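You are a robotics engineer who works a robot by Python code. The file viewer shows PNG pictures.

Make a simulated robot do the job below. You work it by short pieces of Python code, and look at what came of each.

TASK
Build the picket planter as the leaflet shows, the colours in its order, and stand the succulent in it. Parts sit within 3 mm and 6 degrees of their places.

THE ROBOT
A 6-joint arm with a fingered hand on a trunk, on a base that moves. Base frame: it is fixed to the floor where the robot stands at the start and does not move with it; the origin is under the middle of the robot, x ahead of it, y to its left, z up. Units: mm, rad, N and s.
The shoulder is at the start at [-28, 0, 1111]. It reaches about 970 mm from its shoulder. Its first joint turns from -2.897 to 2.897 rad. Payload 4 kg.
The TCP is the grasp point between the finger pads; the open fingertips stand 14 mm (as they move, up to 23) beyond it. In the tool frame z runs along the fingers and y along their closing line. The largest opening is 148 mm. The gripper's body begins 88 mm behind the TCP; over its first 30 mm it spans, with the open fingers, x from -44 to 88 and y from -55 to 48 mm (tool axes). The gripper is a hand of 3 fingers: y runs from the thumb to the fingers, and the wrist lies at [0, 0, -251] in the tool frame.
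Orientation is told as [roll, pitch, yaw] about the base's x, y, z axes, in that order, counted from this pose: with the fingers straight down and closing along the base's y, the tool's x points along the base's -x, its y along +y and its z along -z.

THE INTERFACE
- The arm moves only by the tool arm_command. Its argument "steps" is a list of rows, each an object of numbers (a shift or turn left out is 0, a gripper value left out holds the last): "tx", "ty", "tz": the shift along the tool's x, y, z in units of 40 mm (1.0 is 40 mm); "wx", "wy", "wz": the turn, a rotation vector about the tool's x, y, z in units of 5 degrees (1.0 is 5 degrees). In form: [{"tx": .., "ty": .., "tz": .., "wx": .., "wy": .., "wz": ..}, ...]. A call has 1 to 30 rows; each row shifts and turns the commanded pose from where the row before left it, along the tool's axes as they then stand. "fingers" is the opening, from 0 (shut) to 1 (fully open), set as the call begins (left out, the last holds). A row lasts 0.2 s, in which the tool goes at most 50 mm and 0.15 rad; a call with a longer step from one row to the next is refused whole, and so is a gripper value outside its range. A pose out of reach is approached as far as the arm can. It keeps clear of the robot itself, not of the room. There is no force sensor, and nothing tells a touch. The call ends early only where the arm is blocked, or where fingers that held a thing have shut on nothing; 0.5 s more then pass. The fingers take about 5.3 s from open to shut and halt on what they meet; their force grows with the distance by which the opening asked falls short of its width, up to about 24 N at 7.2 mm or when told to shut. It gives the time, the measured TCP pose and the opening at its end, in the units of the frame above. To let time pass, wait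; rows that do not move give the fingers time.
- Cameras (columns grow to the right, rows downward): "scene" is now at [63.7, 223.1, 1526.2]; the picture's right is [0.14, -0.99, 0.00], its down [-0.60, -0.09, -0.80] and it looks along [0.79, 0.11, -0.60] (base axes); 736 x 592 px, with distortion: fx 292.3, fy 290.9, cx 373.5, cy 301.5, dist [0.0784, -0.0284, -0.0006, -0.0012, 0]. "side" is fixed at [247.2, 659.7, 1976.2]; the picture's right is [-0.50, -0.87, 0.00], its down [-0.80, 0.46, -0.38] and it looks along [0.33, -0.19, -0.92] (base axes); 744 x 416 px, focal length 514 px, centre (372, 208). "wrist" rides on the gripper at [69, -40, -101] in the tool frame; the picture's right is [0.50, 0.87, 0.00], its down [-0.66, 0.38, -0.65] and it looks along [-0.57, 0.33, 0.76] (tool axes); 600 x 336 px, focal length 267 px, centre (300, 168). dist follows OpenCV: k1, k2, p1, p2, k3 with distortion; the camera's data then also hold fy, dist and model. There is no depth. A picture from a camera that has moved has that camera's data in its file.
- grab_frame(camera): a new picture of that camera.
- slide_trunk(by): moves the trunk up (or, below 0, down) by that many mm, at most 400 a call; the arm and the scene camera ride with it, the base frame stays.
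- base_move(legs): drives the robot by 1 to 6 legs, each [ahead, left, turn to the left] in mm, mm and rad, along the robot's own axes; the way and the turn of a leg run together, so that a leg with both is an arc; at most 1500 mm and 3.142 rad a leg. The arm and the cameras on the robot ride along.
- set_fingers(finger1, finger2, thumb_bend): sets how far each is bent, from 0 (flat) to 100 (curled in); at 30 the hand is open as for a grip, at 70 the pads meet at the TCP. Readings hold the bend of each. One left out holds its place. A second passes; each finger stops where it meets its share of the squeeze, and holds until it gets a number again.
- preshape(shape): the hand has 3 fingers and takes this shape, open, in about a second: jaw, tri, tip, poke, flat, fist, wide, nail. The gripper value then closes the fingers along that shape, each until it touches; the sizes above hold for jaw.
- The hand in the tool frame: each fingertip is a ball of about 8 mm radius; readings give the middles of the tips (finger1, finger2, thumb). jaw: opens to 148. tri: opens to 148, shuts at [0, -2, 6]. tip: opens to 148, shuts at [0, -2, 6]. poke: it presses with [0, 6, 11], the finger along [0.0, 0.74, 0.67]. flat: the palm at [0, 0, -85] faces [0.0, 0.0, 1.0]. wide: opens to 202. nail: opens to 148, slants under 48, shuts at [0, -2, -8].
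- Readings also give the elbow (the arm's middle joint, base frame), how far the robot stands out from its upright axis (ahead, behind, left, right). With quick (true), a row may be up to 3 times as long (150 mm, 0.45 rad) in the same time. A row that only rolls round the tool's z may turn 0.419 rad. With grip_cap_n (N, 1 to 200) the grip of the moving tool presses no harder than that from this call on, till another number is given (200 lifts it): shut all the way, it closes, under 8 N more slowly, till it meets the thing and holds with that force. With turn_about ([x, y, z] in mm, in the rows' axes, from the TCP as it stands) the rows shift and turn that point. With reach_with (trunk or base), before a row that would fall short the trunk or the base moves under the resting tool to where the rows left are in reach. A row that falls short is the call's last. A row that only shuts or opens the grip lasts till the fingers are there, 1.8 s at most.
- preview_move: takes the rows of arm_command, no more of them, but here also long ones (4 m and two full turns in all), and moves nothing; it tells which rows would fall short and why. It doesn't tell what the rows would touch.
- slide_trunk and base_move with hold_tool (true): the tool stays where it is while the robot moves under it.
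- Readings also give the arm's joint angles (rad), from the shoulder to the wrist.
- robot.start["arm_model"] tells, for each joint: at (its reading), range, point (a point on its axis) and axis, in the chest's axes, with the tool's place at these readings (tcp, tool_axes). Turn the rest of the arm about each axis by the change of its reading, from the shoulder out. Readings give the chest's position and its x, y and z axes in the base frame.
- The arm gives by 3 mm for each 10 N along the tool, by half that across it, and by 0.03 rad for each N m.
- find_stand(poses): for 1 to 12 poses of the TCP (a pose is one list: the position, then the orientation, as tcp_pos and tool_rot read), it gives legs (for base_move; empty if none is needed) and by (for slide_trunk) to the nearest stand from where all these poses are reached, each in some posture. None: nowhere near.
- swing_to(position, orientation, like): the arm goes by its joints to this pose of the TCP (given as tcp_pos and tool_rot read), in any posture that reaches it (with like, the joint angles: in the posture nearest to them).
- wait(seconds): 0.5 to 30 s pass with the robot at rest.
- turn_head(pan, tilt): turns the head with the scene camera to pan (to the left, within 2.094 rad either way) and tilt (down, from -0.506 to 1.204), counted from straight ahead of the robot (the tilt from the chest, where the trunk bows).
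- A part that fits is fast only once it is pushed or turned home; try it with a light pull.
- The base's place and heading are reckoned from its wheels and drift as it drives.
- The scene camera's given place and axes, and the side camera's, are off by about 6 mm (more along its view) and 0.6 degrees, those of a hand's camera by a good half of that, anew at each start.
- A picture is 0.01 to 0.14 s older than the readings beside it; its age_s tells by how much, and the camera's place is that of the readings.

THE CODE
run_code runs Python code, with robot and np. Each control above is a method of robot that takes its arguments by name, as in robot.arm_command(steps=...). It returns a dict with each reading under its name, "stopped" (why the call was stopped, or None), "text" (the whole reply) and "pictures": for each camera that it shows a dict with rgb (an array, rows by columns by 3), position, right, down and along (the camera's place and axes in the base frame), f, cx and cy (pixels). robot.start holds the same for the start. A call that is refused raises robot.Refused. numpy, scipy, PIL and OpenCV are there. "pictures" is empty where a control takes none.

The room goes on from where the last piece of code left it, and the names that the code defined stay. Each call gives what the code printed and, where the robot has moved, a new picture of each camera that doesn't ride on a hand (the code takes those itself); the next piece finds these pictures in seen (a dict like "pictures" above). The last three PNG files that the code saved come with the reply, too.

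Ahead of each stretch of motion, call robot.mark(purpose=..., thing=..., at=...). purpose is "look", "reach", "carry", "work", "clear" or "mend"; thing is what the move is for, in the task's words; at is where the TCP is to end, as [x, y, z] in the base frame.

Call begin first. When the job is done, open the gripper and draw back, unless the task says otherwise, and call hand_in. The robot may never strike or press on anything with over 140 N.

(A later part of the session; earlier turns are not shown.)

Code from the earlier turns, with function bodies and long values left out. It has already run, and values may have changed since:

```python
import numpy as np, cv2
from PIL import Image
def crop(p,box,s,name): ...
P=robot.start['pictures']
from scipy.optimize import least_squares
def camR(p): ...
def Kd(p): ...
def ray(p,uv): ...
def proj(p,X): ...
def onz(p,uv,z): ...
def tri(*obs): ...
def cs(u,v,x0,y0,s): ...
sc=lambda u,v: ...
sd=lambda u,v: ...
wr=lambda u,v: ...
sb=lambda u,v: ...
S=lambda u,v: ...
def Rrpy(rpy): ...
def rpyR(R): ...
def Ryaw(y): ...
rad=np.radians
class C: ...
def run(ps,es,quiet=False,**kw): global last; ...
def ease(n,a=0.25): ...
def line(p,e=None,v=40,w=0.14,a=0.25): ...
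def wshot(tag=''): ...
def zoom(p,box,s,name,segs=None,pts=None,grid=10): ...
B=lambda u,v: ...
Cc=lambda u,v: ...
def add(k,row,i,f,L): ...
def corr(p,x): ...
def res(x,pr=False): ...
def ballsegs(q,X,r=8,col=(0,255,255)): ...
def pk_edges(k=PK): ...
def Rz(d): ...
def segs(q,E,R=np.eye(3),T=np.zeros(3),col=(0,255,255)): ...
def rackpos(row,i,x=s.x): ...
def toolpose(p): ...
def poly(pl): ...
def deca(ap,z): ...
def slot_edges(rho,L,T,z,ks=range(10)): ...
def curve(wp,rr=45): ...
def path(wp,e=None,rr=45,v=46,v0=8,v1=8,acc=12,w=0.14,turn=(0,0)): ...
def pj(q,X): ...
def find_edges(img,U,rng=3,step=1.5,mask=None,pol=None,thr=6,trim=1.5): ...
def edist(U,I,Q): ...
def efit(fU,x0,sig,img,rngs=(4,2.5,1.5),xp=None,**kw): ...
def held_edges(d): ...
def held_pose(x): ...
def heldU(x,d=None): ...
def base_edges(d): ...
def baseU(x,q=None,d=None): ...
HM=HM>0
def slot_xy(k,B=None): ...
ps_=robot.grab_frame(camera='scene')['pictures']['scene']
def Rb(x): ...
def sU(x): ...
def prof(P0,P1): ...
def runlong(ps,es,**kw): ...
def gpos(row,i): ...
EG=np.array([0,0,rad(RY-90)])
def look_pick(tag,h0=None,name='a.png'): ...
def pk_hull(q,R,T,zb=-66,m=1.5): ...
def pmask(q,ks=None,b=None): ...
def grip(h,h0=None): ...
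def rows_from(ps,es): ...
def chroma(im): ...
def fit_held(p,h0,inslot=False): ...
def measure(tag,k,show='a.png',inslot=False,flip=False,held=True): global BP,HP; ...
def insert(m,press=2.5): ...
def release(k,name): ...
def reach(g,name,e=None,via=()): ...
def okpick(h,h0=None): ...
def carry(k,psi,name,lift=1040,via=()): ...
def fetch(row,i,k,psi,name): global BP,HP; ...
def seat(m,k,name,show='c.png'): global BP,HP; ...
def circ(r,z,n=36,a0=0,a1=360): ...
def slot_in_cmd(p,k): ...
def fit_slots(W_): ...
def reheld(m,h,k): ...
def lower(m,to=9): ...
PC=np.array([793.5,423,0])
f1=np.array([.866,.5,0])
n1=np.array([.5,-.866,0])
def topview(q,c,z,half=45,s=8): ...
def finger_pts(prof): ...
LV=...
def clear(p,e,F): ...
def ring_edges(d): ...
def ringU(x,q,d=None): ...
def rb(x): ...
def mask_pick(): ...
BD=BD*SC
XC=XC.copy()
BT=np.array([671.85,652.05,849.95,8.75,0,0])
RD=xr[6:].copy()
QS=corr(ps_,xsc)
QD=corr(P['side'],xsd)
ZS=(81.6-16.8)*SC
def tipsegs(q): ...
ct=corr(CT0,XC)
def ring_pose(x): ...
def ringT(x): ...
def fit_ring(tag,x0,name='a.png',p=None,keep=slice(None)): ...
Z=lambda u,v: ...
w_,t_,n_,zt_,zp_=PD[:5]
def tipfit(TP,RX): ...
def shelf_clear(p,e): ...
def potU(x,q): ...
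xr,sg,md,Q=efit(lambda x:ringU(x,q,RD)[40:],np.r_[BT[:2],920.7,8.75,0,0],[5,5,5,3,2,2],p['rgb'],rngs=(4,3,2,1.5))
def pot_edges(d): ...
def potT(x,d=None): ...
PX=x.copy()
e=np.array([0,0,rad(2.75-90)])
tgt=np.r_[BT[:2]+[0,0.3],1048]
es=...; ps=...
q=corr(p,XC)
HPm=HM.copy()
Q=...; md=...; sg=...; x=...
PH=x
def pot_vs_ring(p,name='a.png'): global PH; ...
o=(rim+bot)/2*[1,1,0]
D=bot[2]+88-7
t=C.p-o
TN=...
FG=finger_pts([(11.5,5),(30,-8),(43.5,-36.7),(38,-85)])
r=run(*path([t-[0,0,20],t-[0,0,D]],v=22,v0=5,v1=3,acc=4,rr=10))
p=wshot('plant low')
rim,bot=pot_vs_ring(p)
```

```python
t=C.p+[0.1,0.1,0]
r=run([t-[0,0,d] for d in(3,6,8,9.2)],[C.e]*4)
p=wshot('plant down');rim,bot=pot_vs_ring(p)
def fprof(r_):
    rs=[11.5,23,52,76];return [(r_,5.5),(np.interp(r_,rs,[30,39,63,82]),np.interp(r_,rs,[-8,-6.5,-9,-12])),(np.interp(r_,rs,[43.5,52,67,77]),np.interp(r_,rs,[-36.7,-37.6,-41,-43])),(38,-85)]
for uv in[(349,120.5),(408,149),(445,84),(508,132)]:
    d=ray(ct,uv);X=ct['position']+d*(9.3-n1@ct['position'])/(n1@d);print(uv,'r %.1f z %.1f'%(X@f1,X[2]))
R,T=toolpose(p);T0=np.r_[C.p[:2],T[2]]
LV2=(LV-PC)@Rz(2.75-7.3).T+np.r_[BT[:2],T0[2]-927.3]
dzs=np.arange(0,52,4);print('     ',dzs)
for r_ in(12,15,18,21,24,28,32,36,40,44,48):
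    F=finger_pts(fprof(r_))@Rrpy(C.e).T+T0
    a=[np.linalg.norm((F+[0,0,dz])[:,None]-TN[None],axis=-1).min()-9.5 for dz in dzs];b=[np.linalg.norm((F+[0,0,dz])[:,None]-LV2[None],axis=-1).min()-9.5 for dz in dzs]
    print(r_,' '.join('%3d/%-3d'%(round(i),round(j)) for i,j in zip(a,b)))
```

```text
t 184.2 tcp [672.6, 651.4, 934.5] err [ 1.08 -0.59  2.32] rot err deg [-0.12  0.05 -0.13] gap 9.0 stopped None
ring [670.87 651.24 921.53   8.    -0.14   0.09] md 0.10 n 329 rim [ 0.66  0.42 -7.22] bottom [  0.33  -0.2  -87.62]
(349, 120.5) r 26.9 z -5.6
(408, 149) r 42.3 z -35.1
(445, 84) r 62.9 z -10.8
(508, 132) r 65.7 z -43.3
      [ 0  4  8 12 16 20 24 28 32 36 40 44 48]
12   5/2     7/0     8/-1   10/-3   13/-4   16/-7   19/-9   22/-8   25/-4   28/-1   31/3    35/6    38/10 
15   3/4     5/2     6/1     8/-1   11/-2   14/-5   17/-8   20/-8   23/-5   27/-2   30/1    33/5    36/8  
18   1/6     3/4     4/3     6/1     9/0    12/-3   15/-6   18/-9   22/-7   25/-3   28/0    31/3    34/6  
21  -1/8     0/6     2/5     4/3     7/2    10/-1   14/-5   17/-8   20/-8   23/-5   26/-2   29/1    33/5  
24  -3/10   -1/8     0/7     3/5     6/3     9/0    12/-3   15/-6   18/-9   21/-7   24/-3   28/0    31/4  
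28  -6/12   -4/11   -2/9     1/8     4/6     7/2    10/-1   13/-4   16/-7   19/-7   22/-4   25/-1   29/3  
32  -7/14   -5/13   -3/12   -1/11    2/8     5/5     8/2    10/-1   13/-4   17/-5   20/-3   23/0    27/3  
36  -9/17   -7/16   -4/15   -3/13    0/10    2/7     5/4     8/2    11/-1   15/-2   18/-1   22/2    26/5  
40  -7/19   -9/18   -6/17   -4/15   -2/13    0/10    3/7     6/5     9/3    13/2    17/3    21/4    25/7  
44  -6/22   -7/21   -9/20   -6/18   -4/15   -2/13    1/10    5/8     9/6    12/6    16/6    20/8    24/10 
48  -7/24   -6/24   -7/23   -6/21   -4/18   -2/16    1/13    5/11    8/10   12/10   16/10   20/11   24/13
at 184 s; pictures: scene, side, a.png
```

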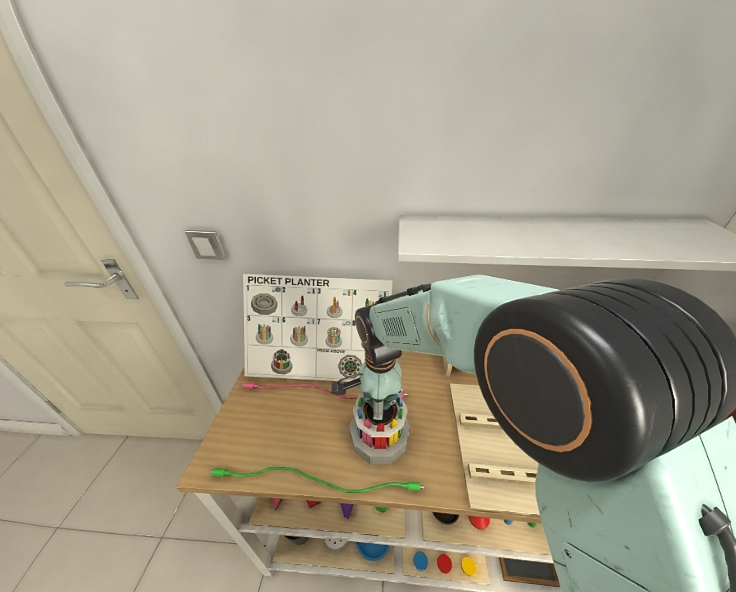

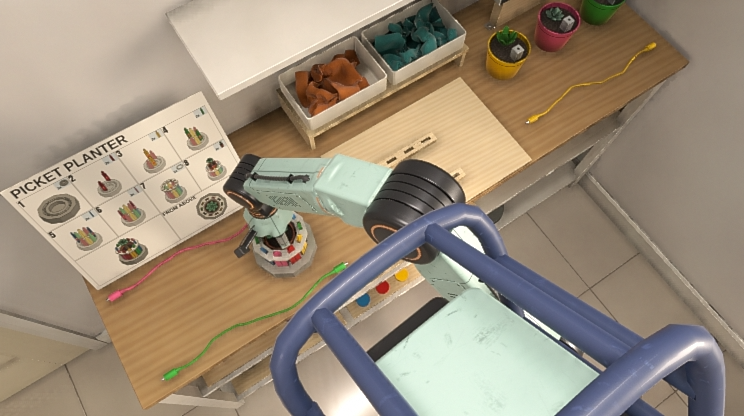

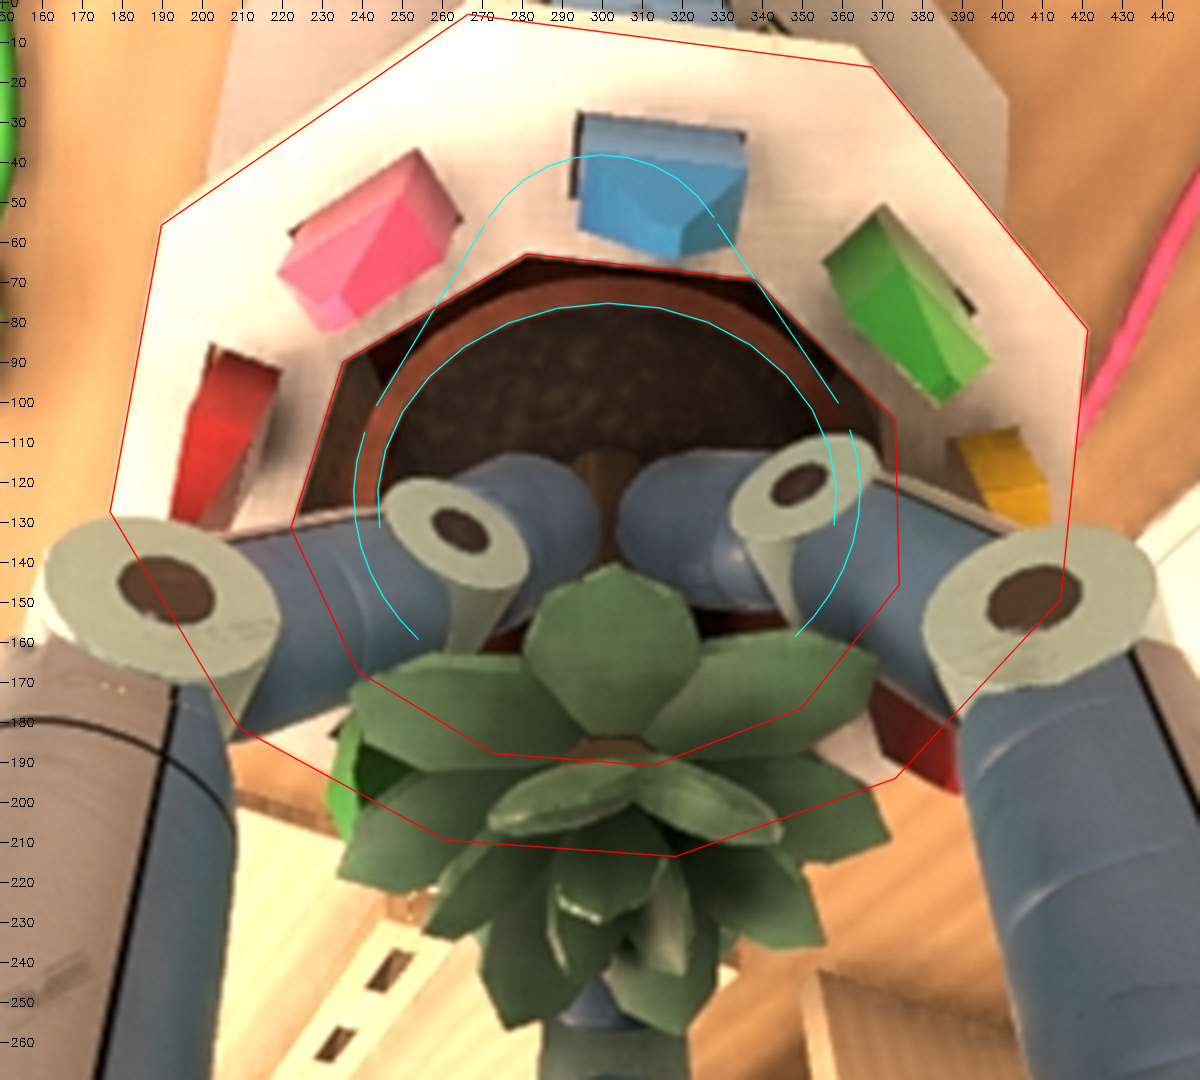

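```python
robot.mark(purpose="clear",thing="succulent",at=[671,652,1005])
b0=C.p+[0,0,2.0]
r=run([b0+[0,0,d] for d in(-0.7,0,2,5)],[C.e]*4,fingers=0.135);print(r['fingertips']);assert r['finger_gap']>16
r=run([b0+[0,0,d] for d in(9.5,13.5)],[C.e]*2,fingers=0.22);print(r['fingertips']);assert r['finger_gap']>28
r=run([b0+[0,0,d] for d in(16,18.3,20.5,22.7,25,27.5,30,33,38,47,58,67,71)],[C.e]*13,fingers=0.7);print(r['fingertips'])
p=wshot('final');crop(p,(120,0,480,240),4,'a.png')
```

```text
t 185.4 tcp [672.0, 650.7, 941.0] err [ 0.48 -1.29  1.82] rot err deg [-0.12  0.05 -0.13] gap 21.2 stopped None
[[15.8, 9.0, 6.3], [-14.3, 9.8, 5.2], [-0.2, -18.4, 4.1]]
t 186.1 tcp [671.8, 651.3, 948.7] err [ 0.28 -0.69  1.02] rot err deg [-0.12  0.05 -0.13] gap 32.7 stopped None
[[20.8, 12.4, 5.7], [-21.3, 11.3, 4.9], [0.4, -23.5, 5.9]]
t 189.2 tcp [672.7, 651.7, 1007.2] err [ 1.18 -0.29  2.02] rot err deg [-0.12  0.05 -0.13] gap 103.8 stopped None
[[52.0, 29.7, 6.0], [-52.5, 30.0, 5.9], [0.0, -61.1, 6.0]]
at 189 s; pictures: scene, side, a.png
```

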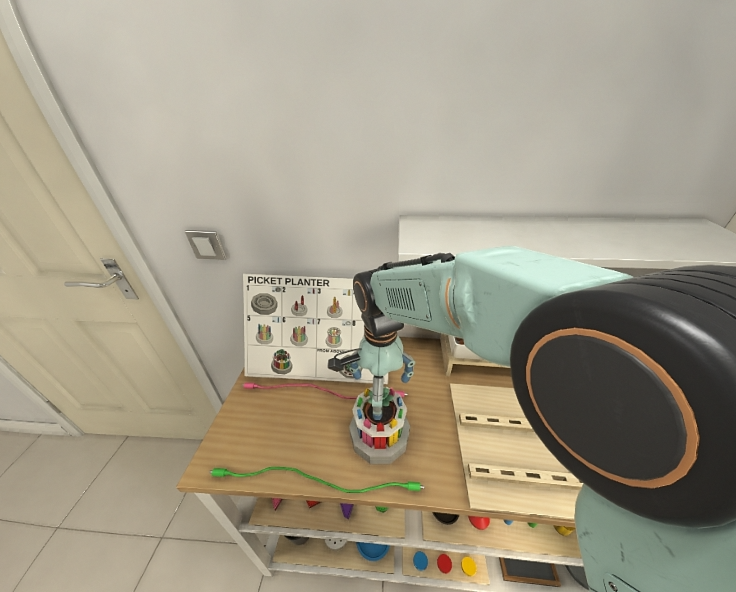

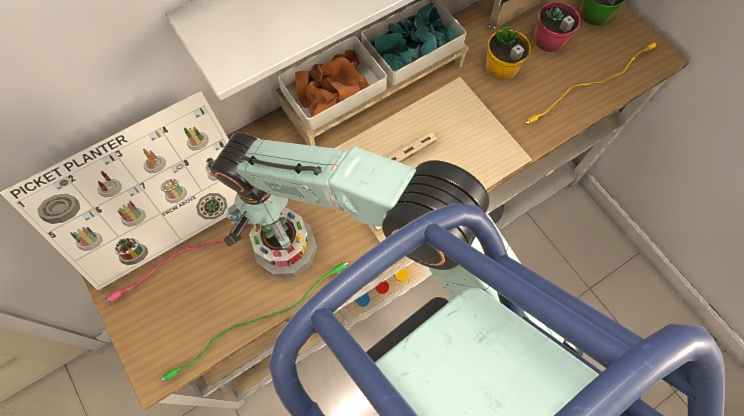

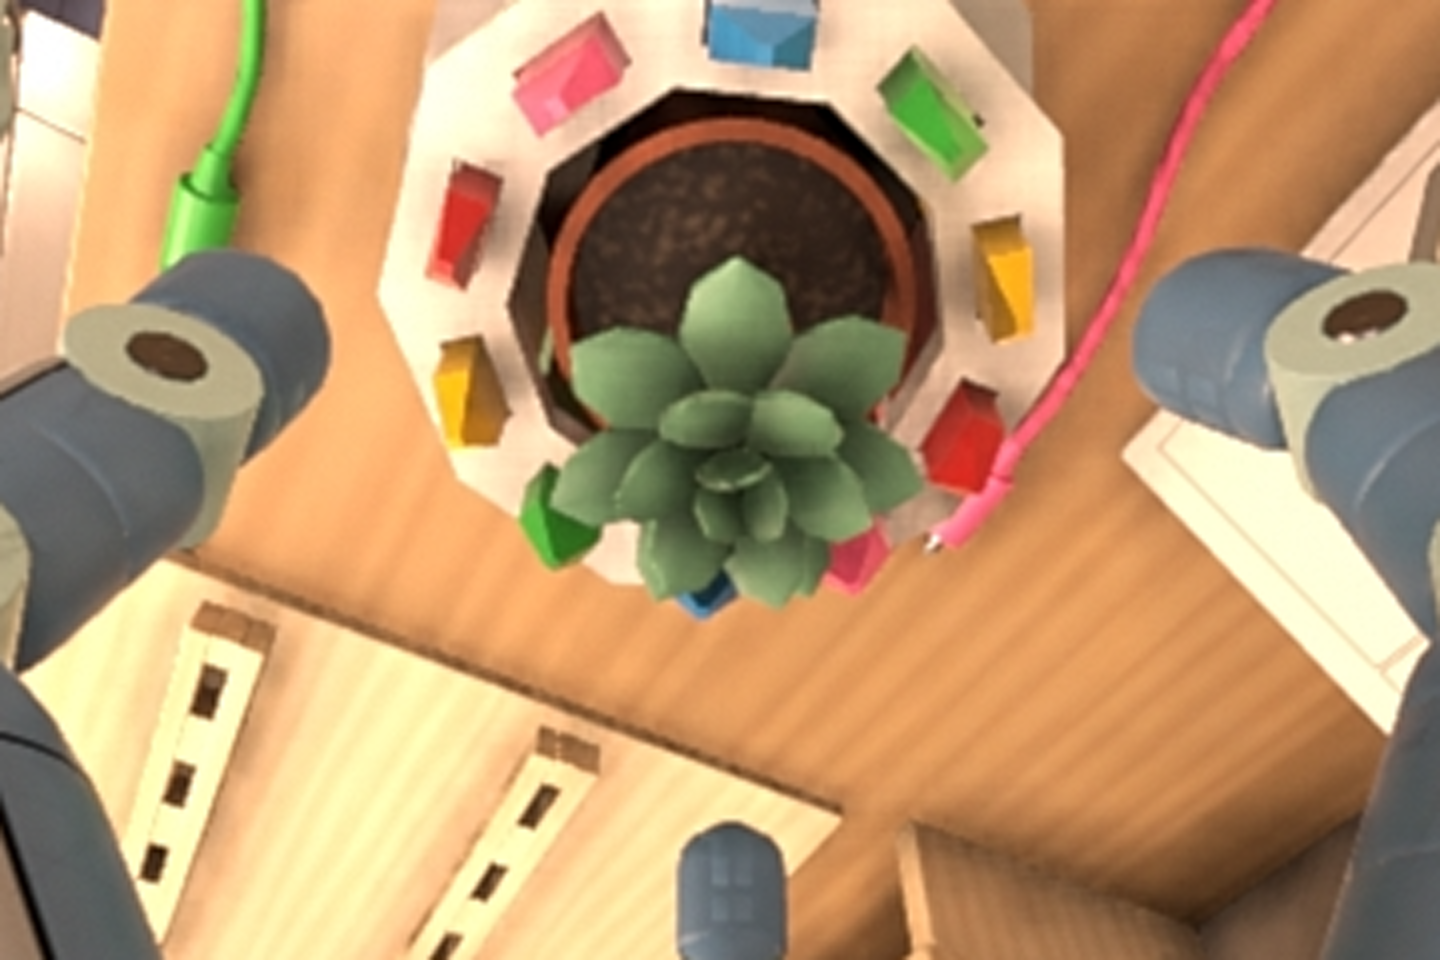

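```python
q=corr(p,XC);R,T=toolpose(p)
mk=np.zeros((336,600),np.uint8);cv2.ellipse(mk,(304,110),(52,48),0,0,360,1,-1);mk=mk>0
b,sg,md,Q=efit(lambda x:ringU(x,q,RD)[40:],np.r_[xr[:4],0,0],[3,3,3,1,2,2],p['rgb'],rngs=(4,3,2,1.5),mask=mk);print('ring',b,md)
rimU=lambda x:pj(q,np.r_[circ(PX[6],0,24),circ(PX[7],0,24)]+x)
c,sg,md,Q=efit(rimU,b[:3]-[0,0,7],[3,3,3],p['rgb'],rngs=(2.5,2,1.5),mask=mk,trim=.5,step=1);print('pot rim',c,c-b[:3],sg,md)
zoom(p,(190,0,410,170),5,'a.png',[tuple(u) for u in np.r_[rimU(c),ringU(b,q,RD)[40:]]])
assert np.linalg.norm((c-b[:3])[:2])<2
g=np.array([610,400,1085.])
robot.mark(purpose="clear",thing="picket planter",at=g.tolist())
ps,es=path([C.p+[0,-10,45],g],EG,rr=40,v0=10,v1=6);print(robot.preview_move(steps=rows_from(ps,es))['text'])
r=run(ps,es,fingers=1)
F={k:robot.grab_frame(camera=k)['pictures'][k] for k in('scene','side')}
Image.fromarray(np.hstack([zoom(F['scene'],(340,375,420,470),9,None),zoom(F['side'],(243,190,323,285),9,None)])).save('b.png')
Image.fromarray(np.vstack([np.clip(np.abs(F['side']['rgb'].astype(int)-P['side']['rgb'])*3,0,255).astype(np.uint8)[:,:736],np.clip(np.abs(F['scene']['rgb'].astype(int)-ps_['rgb'])*3,0,255).astype(np.uint8)])).save('c.png')
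```

```text
ring [671.25 652.3  921.84   8.95   0.71   0.75] 0.14293476408380812
pot rim [672.18 652.09 916.61] [ 0.93 -0.21 -5.23] [0.06 0.08 0.39] 0.2524809116988993
every row is in reach
fingertips at the last pose, as now bent (base frame): [[637.0, 455.0, 1080.0], [643.0, 351.0, 1080.0], [550.0, 397.0, 1080.0]]
t 191.6 tcp [609.8, 399.6, 1084.0] err [-0.2 -0.4 -1. ] rot err deg [ 0.13 -0.22 -0.32] gap 146.7 stopped None
at 192 s; pictures: scene, side, a.png, b.png, c.png
```

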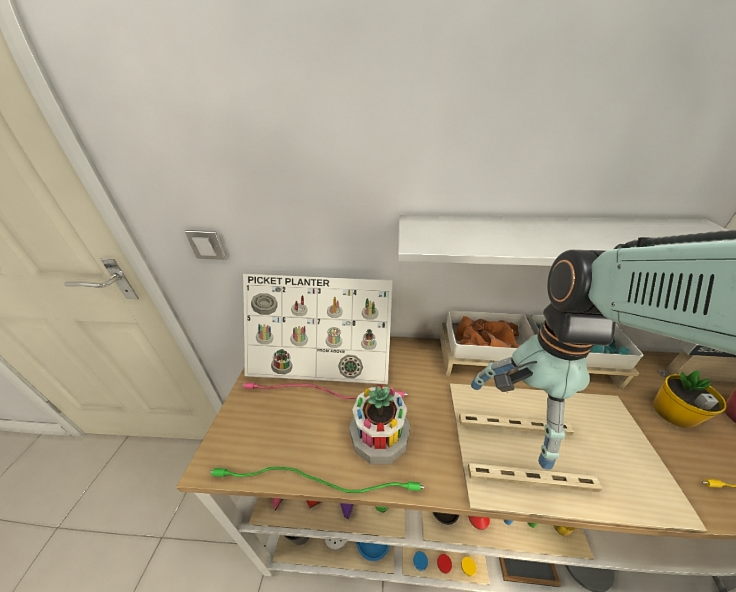

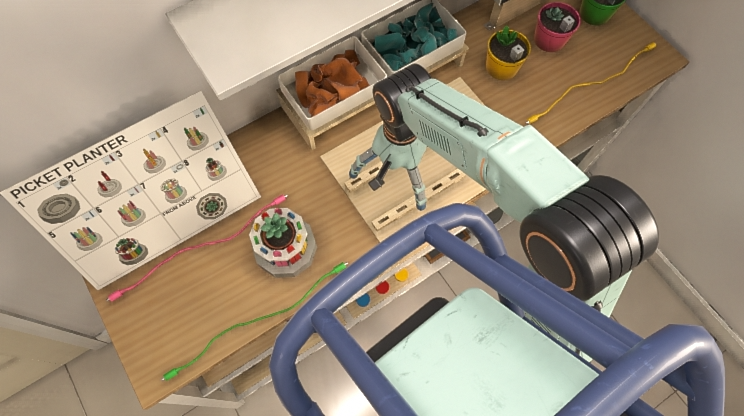

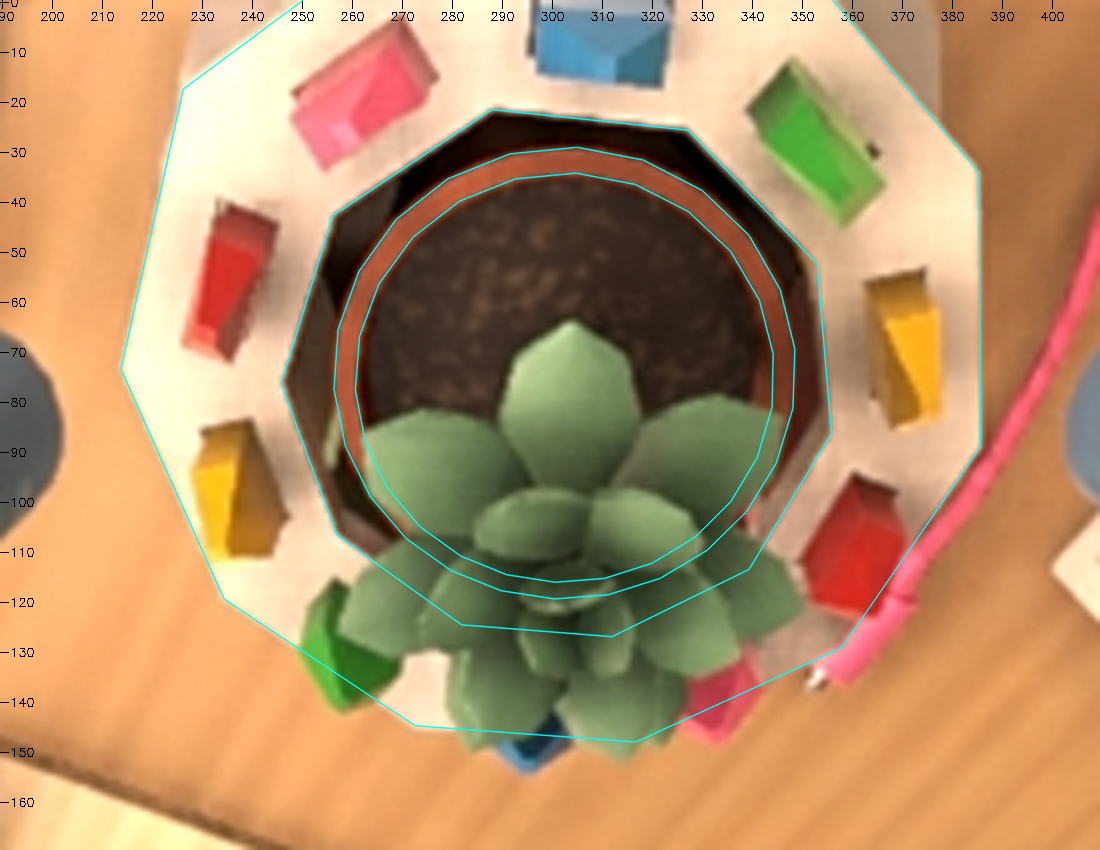

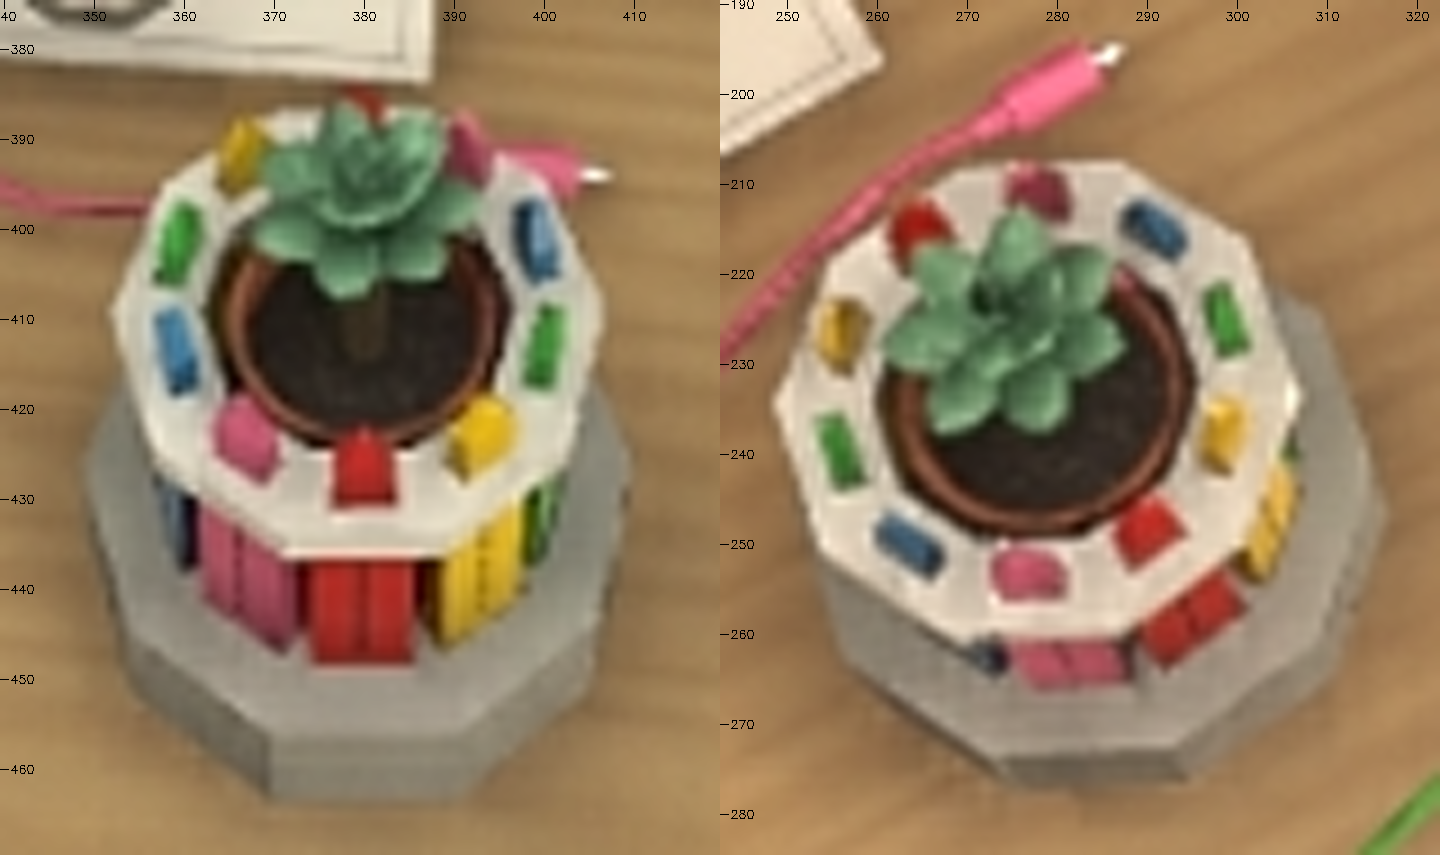

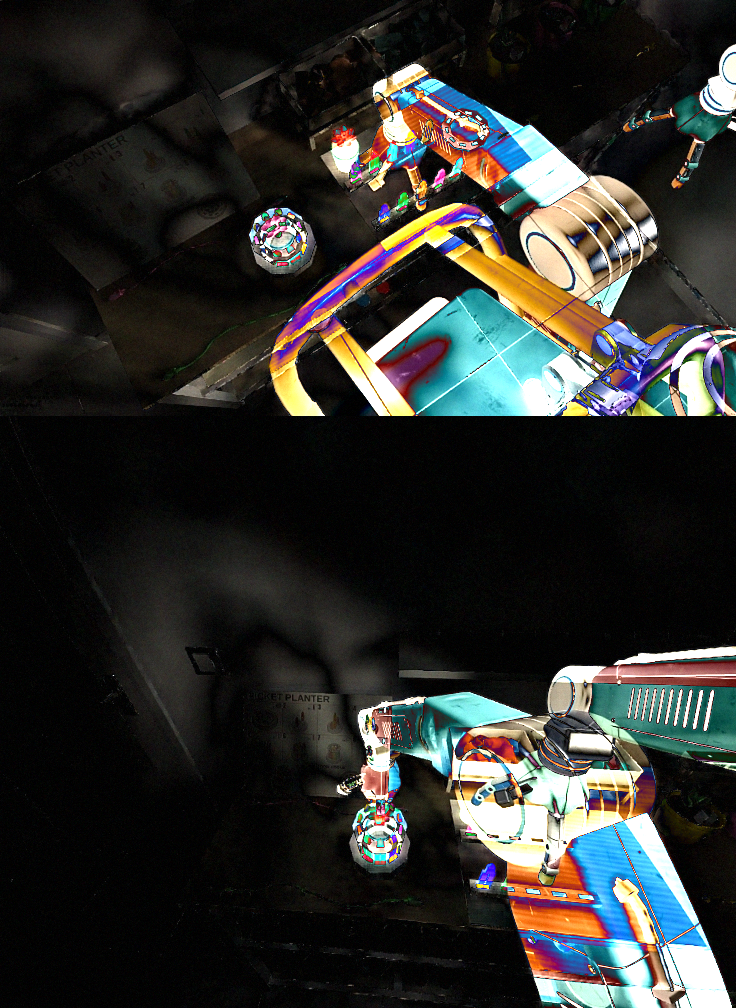

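```python
def joint(fE,x0,sig):
    x=np.array(x0,float)
    for rg in(1.5,1):
        ms=[(qq,)+find_edges(F[k]['rgb'].astype(float),pj(qq,fE(x)),rg,step=1,trim=1.2,thr=15) for k,qq in(('scene',QS),('side',QD))]
        x=least_squares(lambda y:np.r_[np.hstack([edist(pj(qq,fE(y)),I,Q)/.3 for qq,I,Q in ms]),(y-x0)/sig],x,loss='cauchy').x
    return x
print('ring',joint(lambda x:ring_edges(RD)[40:]@Rb(x).T+x[:3],np.r_[BT[:2],920.7,8.75,0,0],np.array([5,5,5,3,3,3])))
print('base',joint(lambda x:np.array(deca(BD[3],0))[1:8]@Rb(x).T+x[:3],BT.copy(),np.array([5,5,.3,3,.1,.1])),BT)
Ep=ring_edges(RD)[[40,41,44,50,51,52,53,54,55]]
b2,sg,md,Q=efit(lambda x:pj(q,Ep@Rb(x).T+x[:3]),np.r_[b[:4],0,0],[3,3,3,1,1,1],p['rgb'],rngs=(1.5,1.2));print('hand view',b2,sg,md)
```

```text
ring [671.51 652.74 921.58   9.07  -0.55  -0.86]
base [672.02 652.05 849.77   8.71  -0.01  -0.  ] [671.85 652.05 849.95   8.75   0.     0.  ]
hand view [671.27 652.29 921.71   9.15   1.02   0.74] [0.05 0.05 0.23 0.19 0.46 0.38] 0.11670606281911455
at 192 s; pictures: none, as the robot has not moved
```

Request:
hand_in()

```text
Handed in.
```

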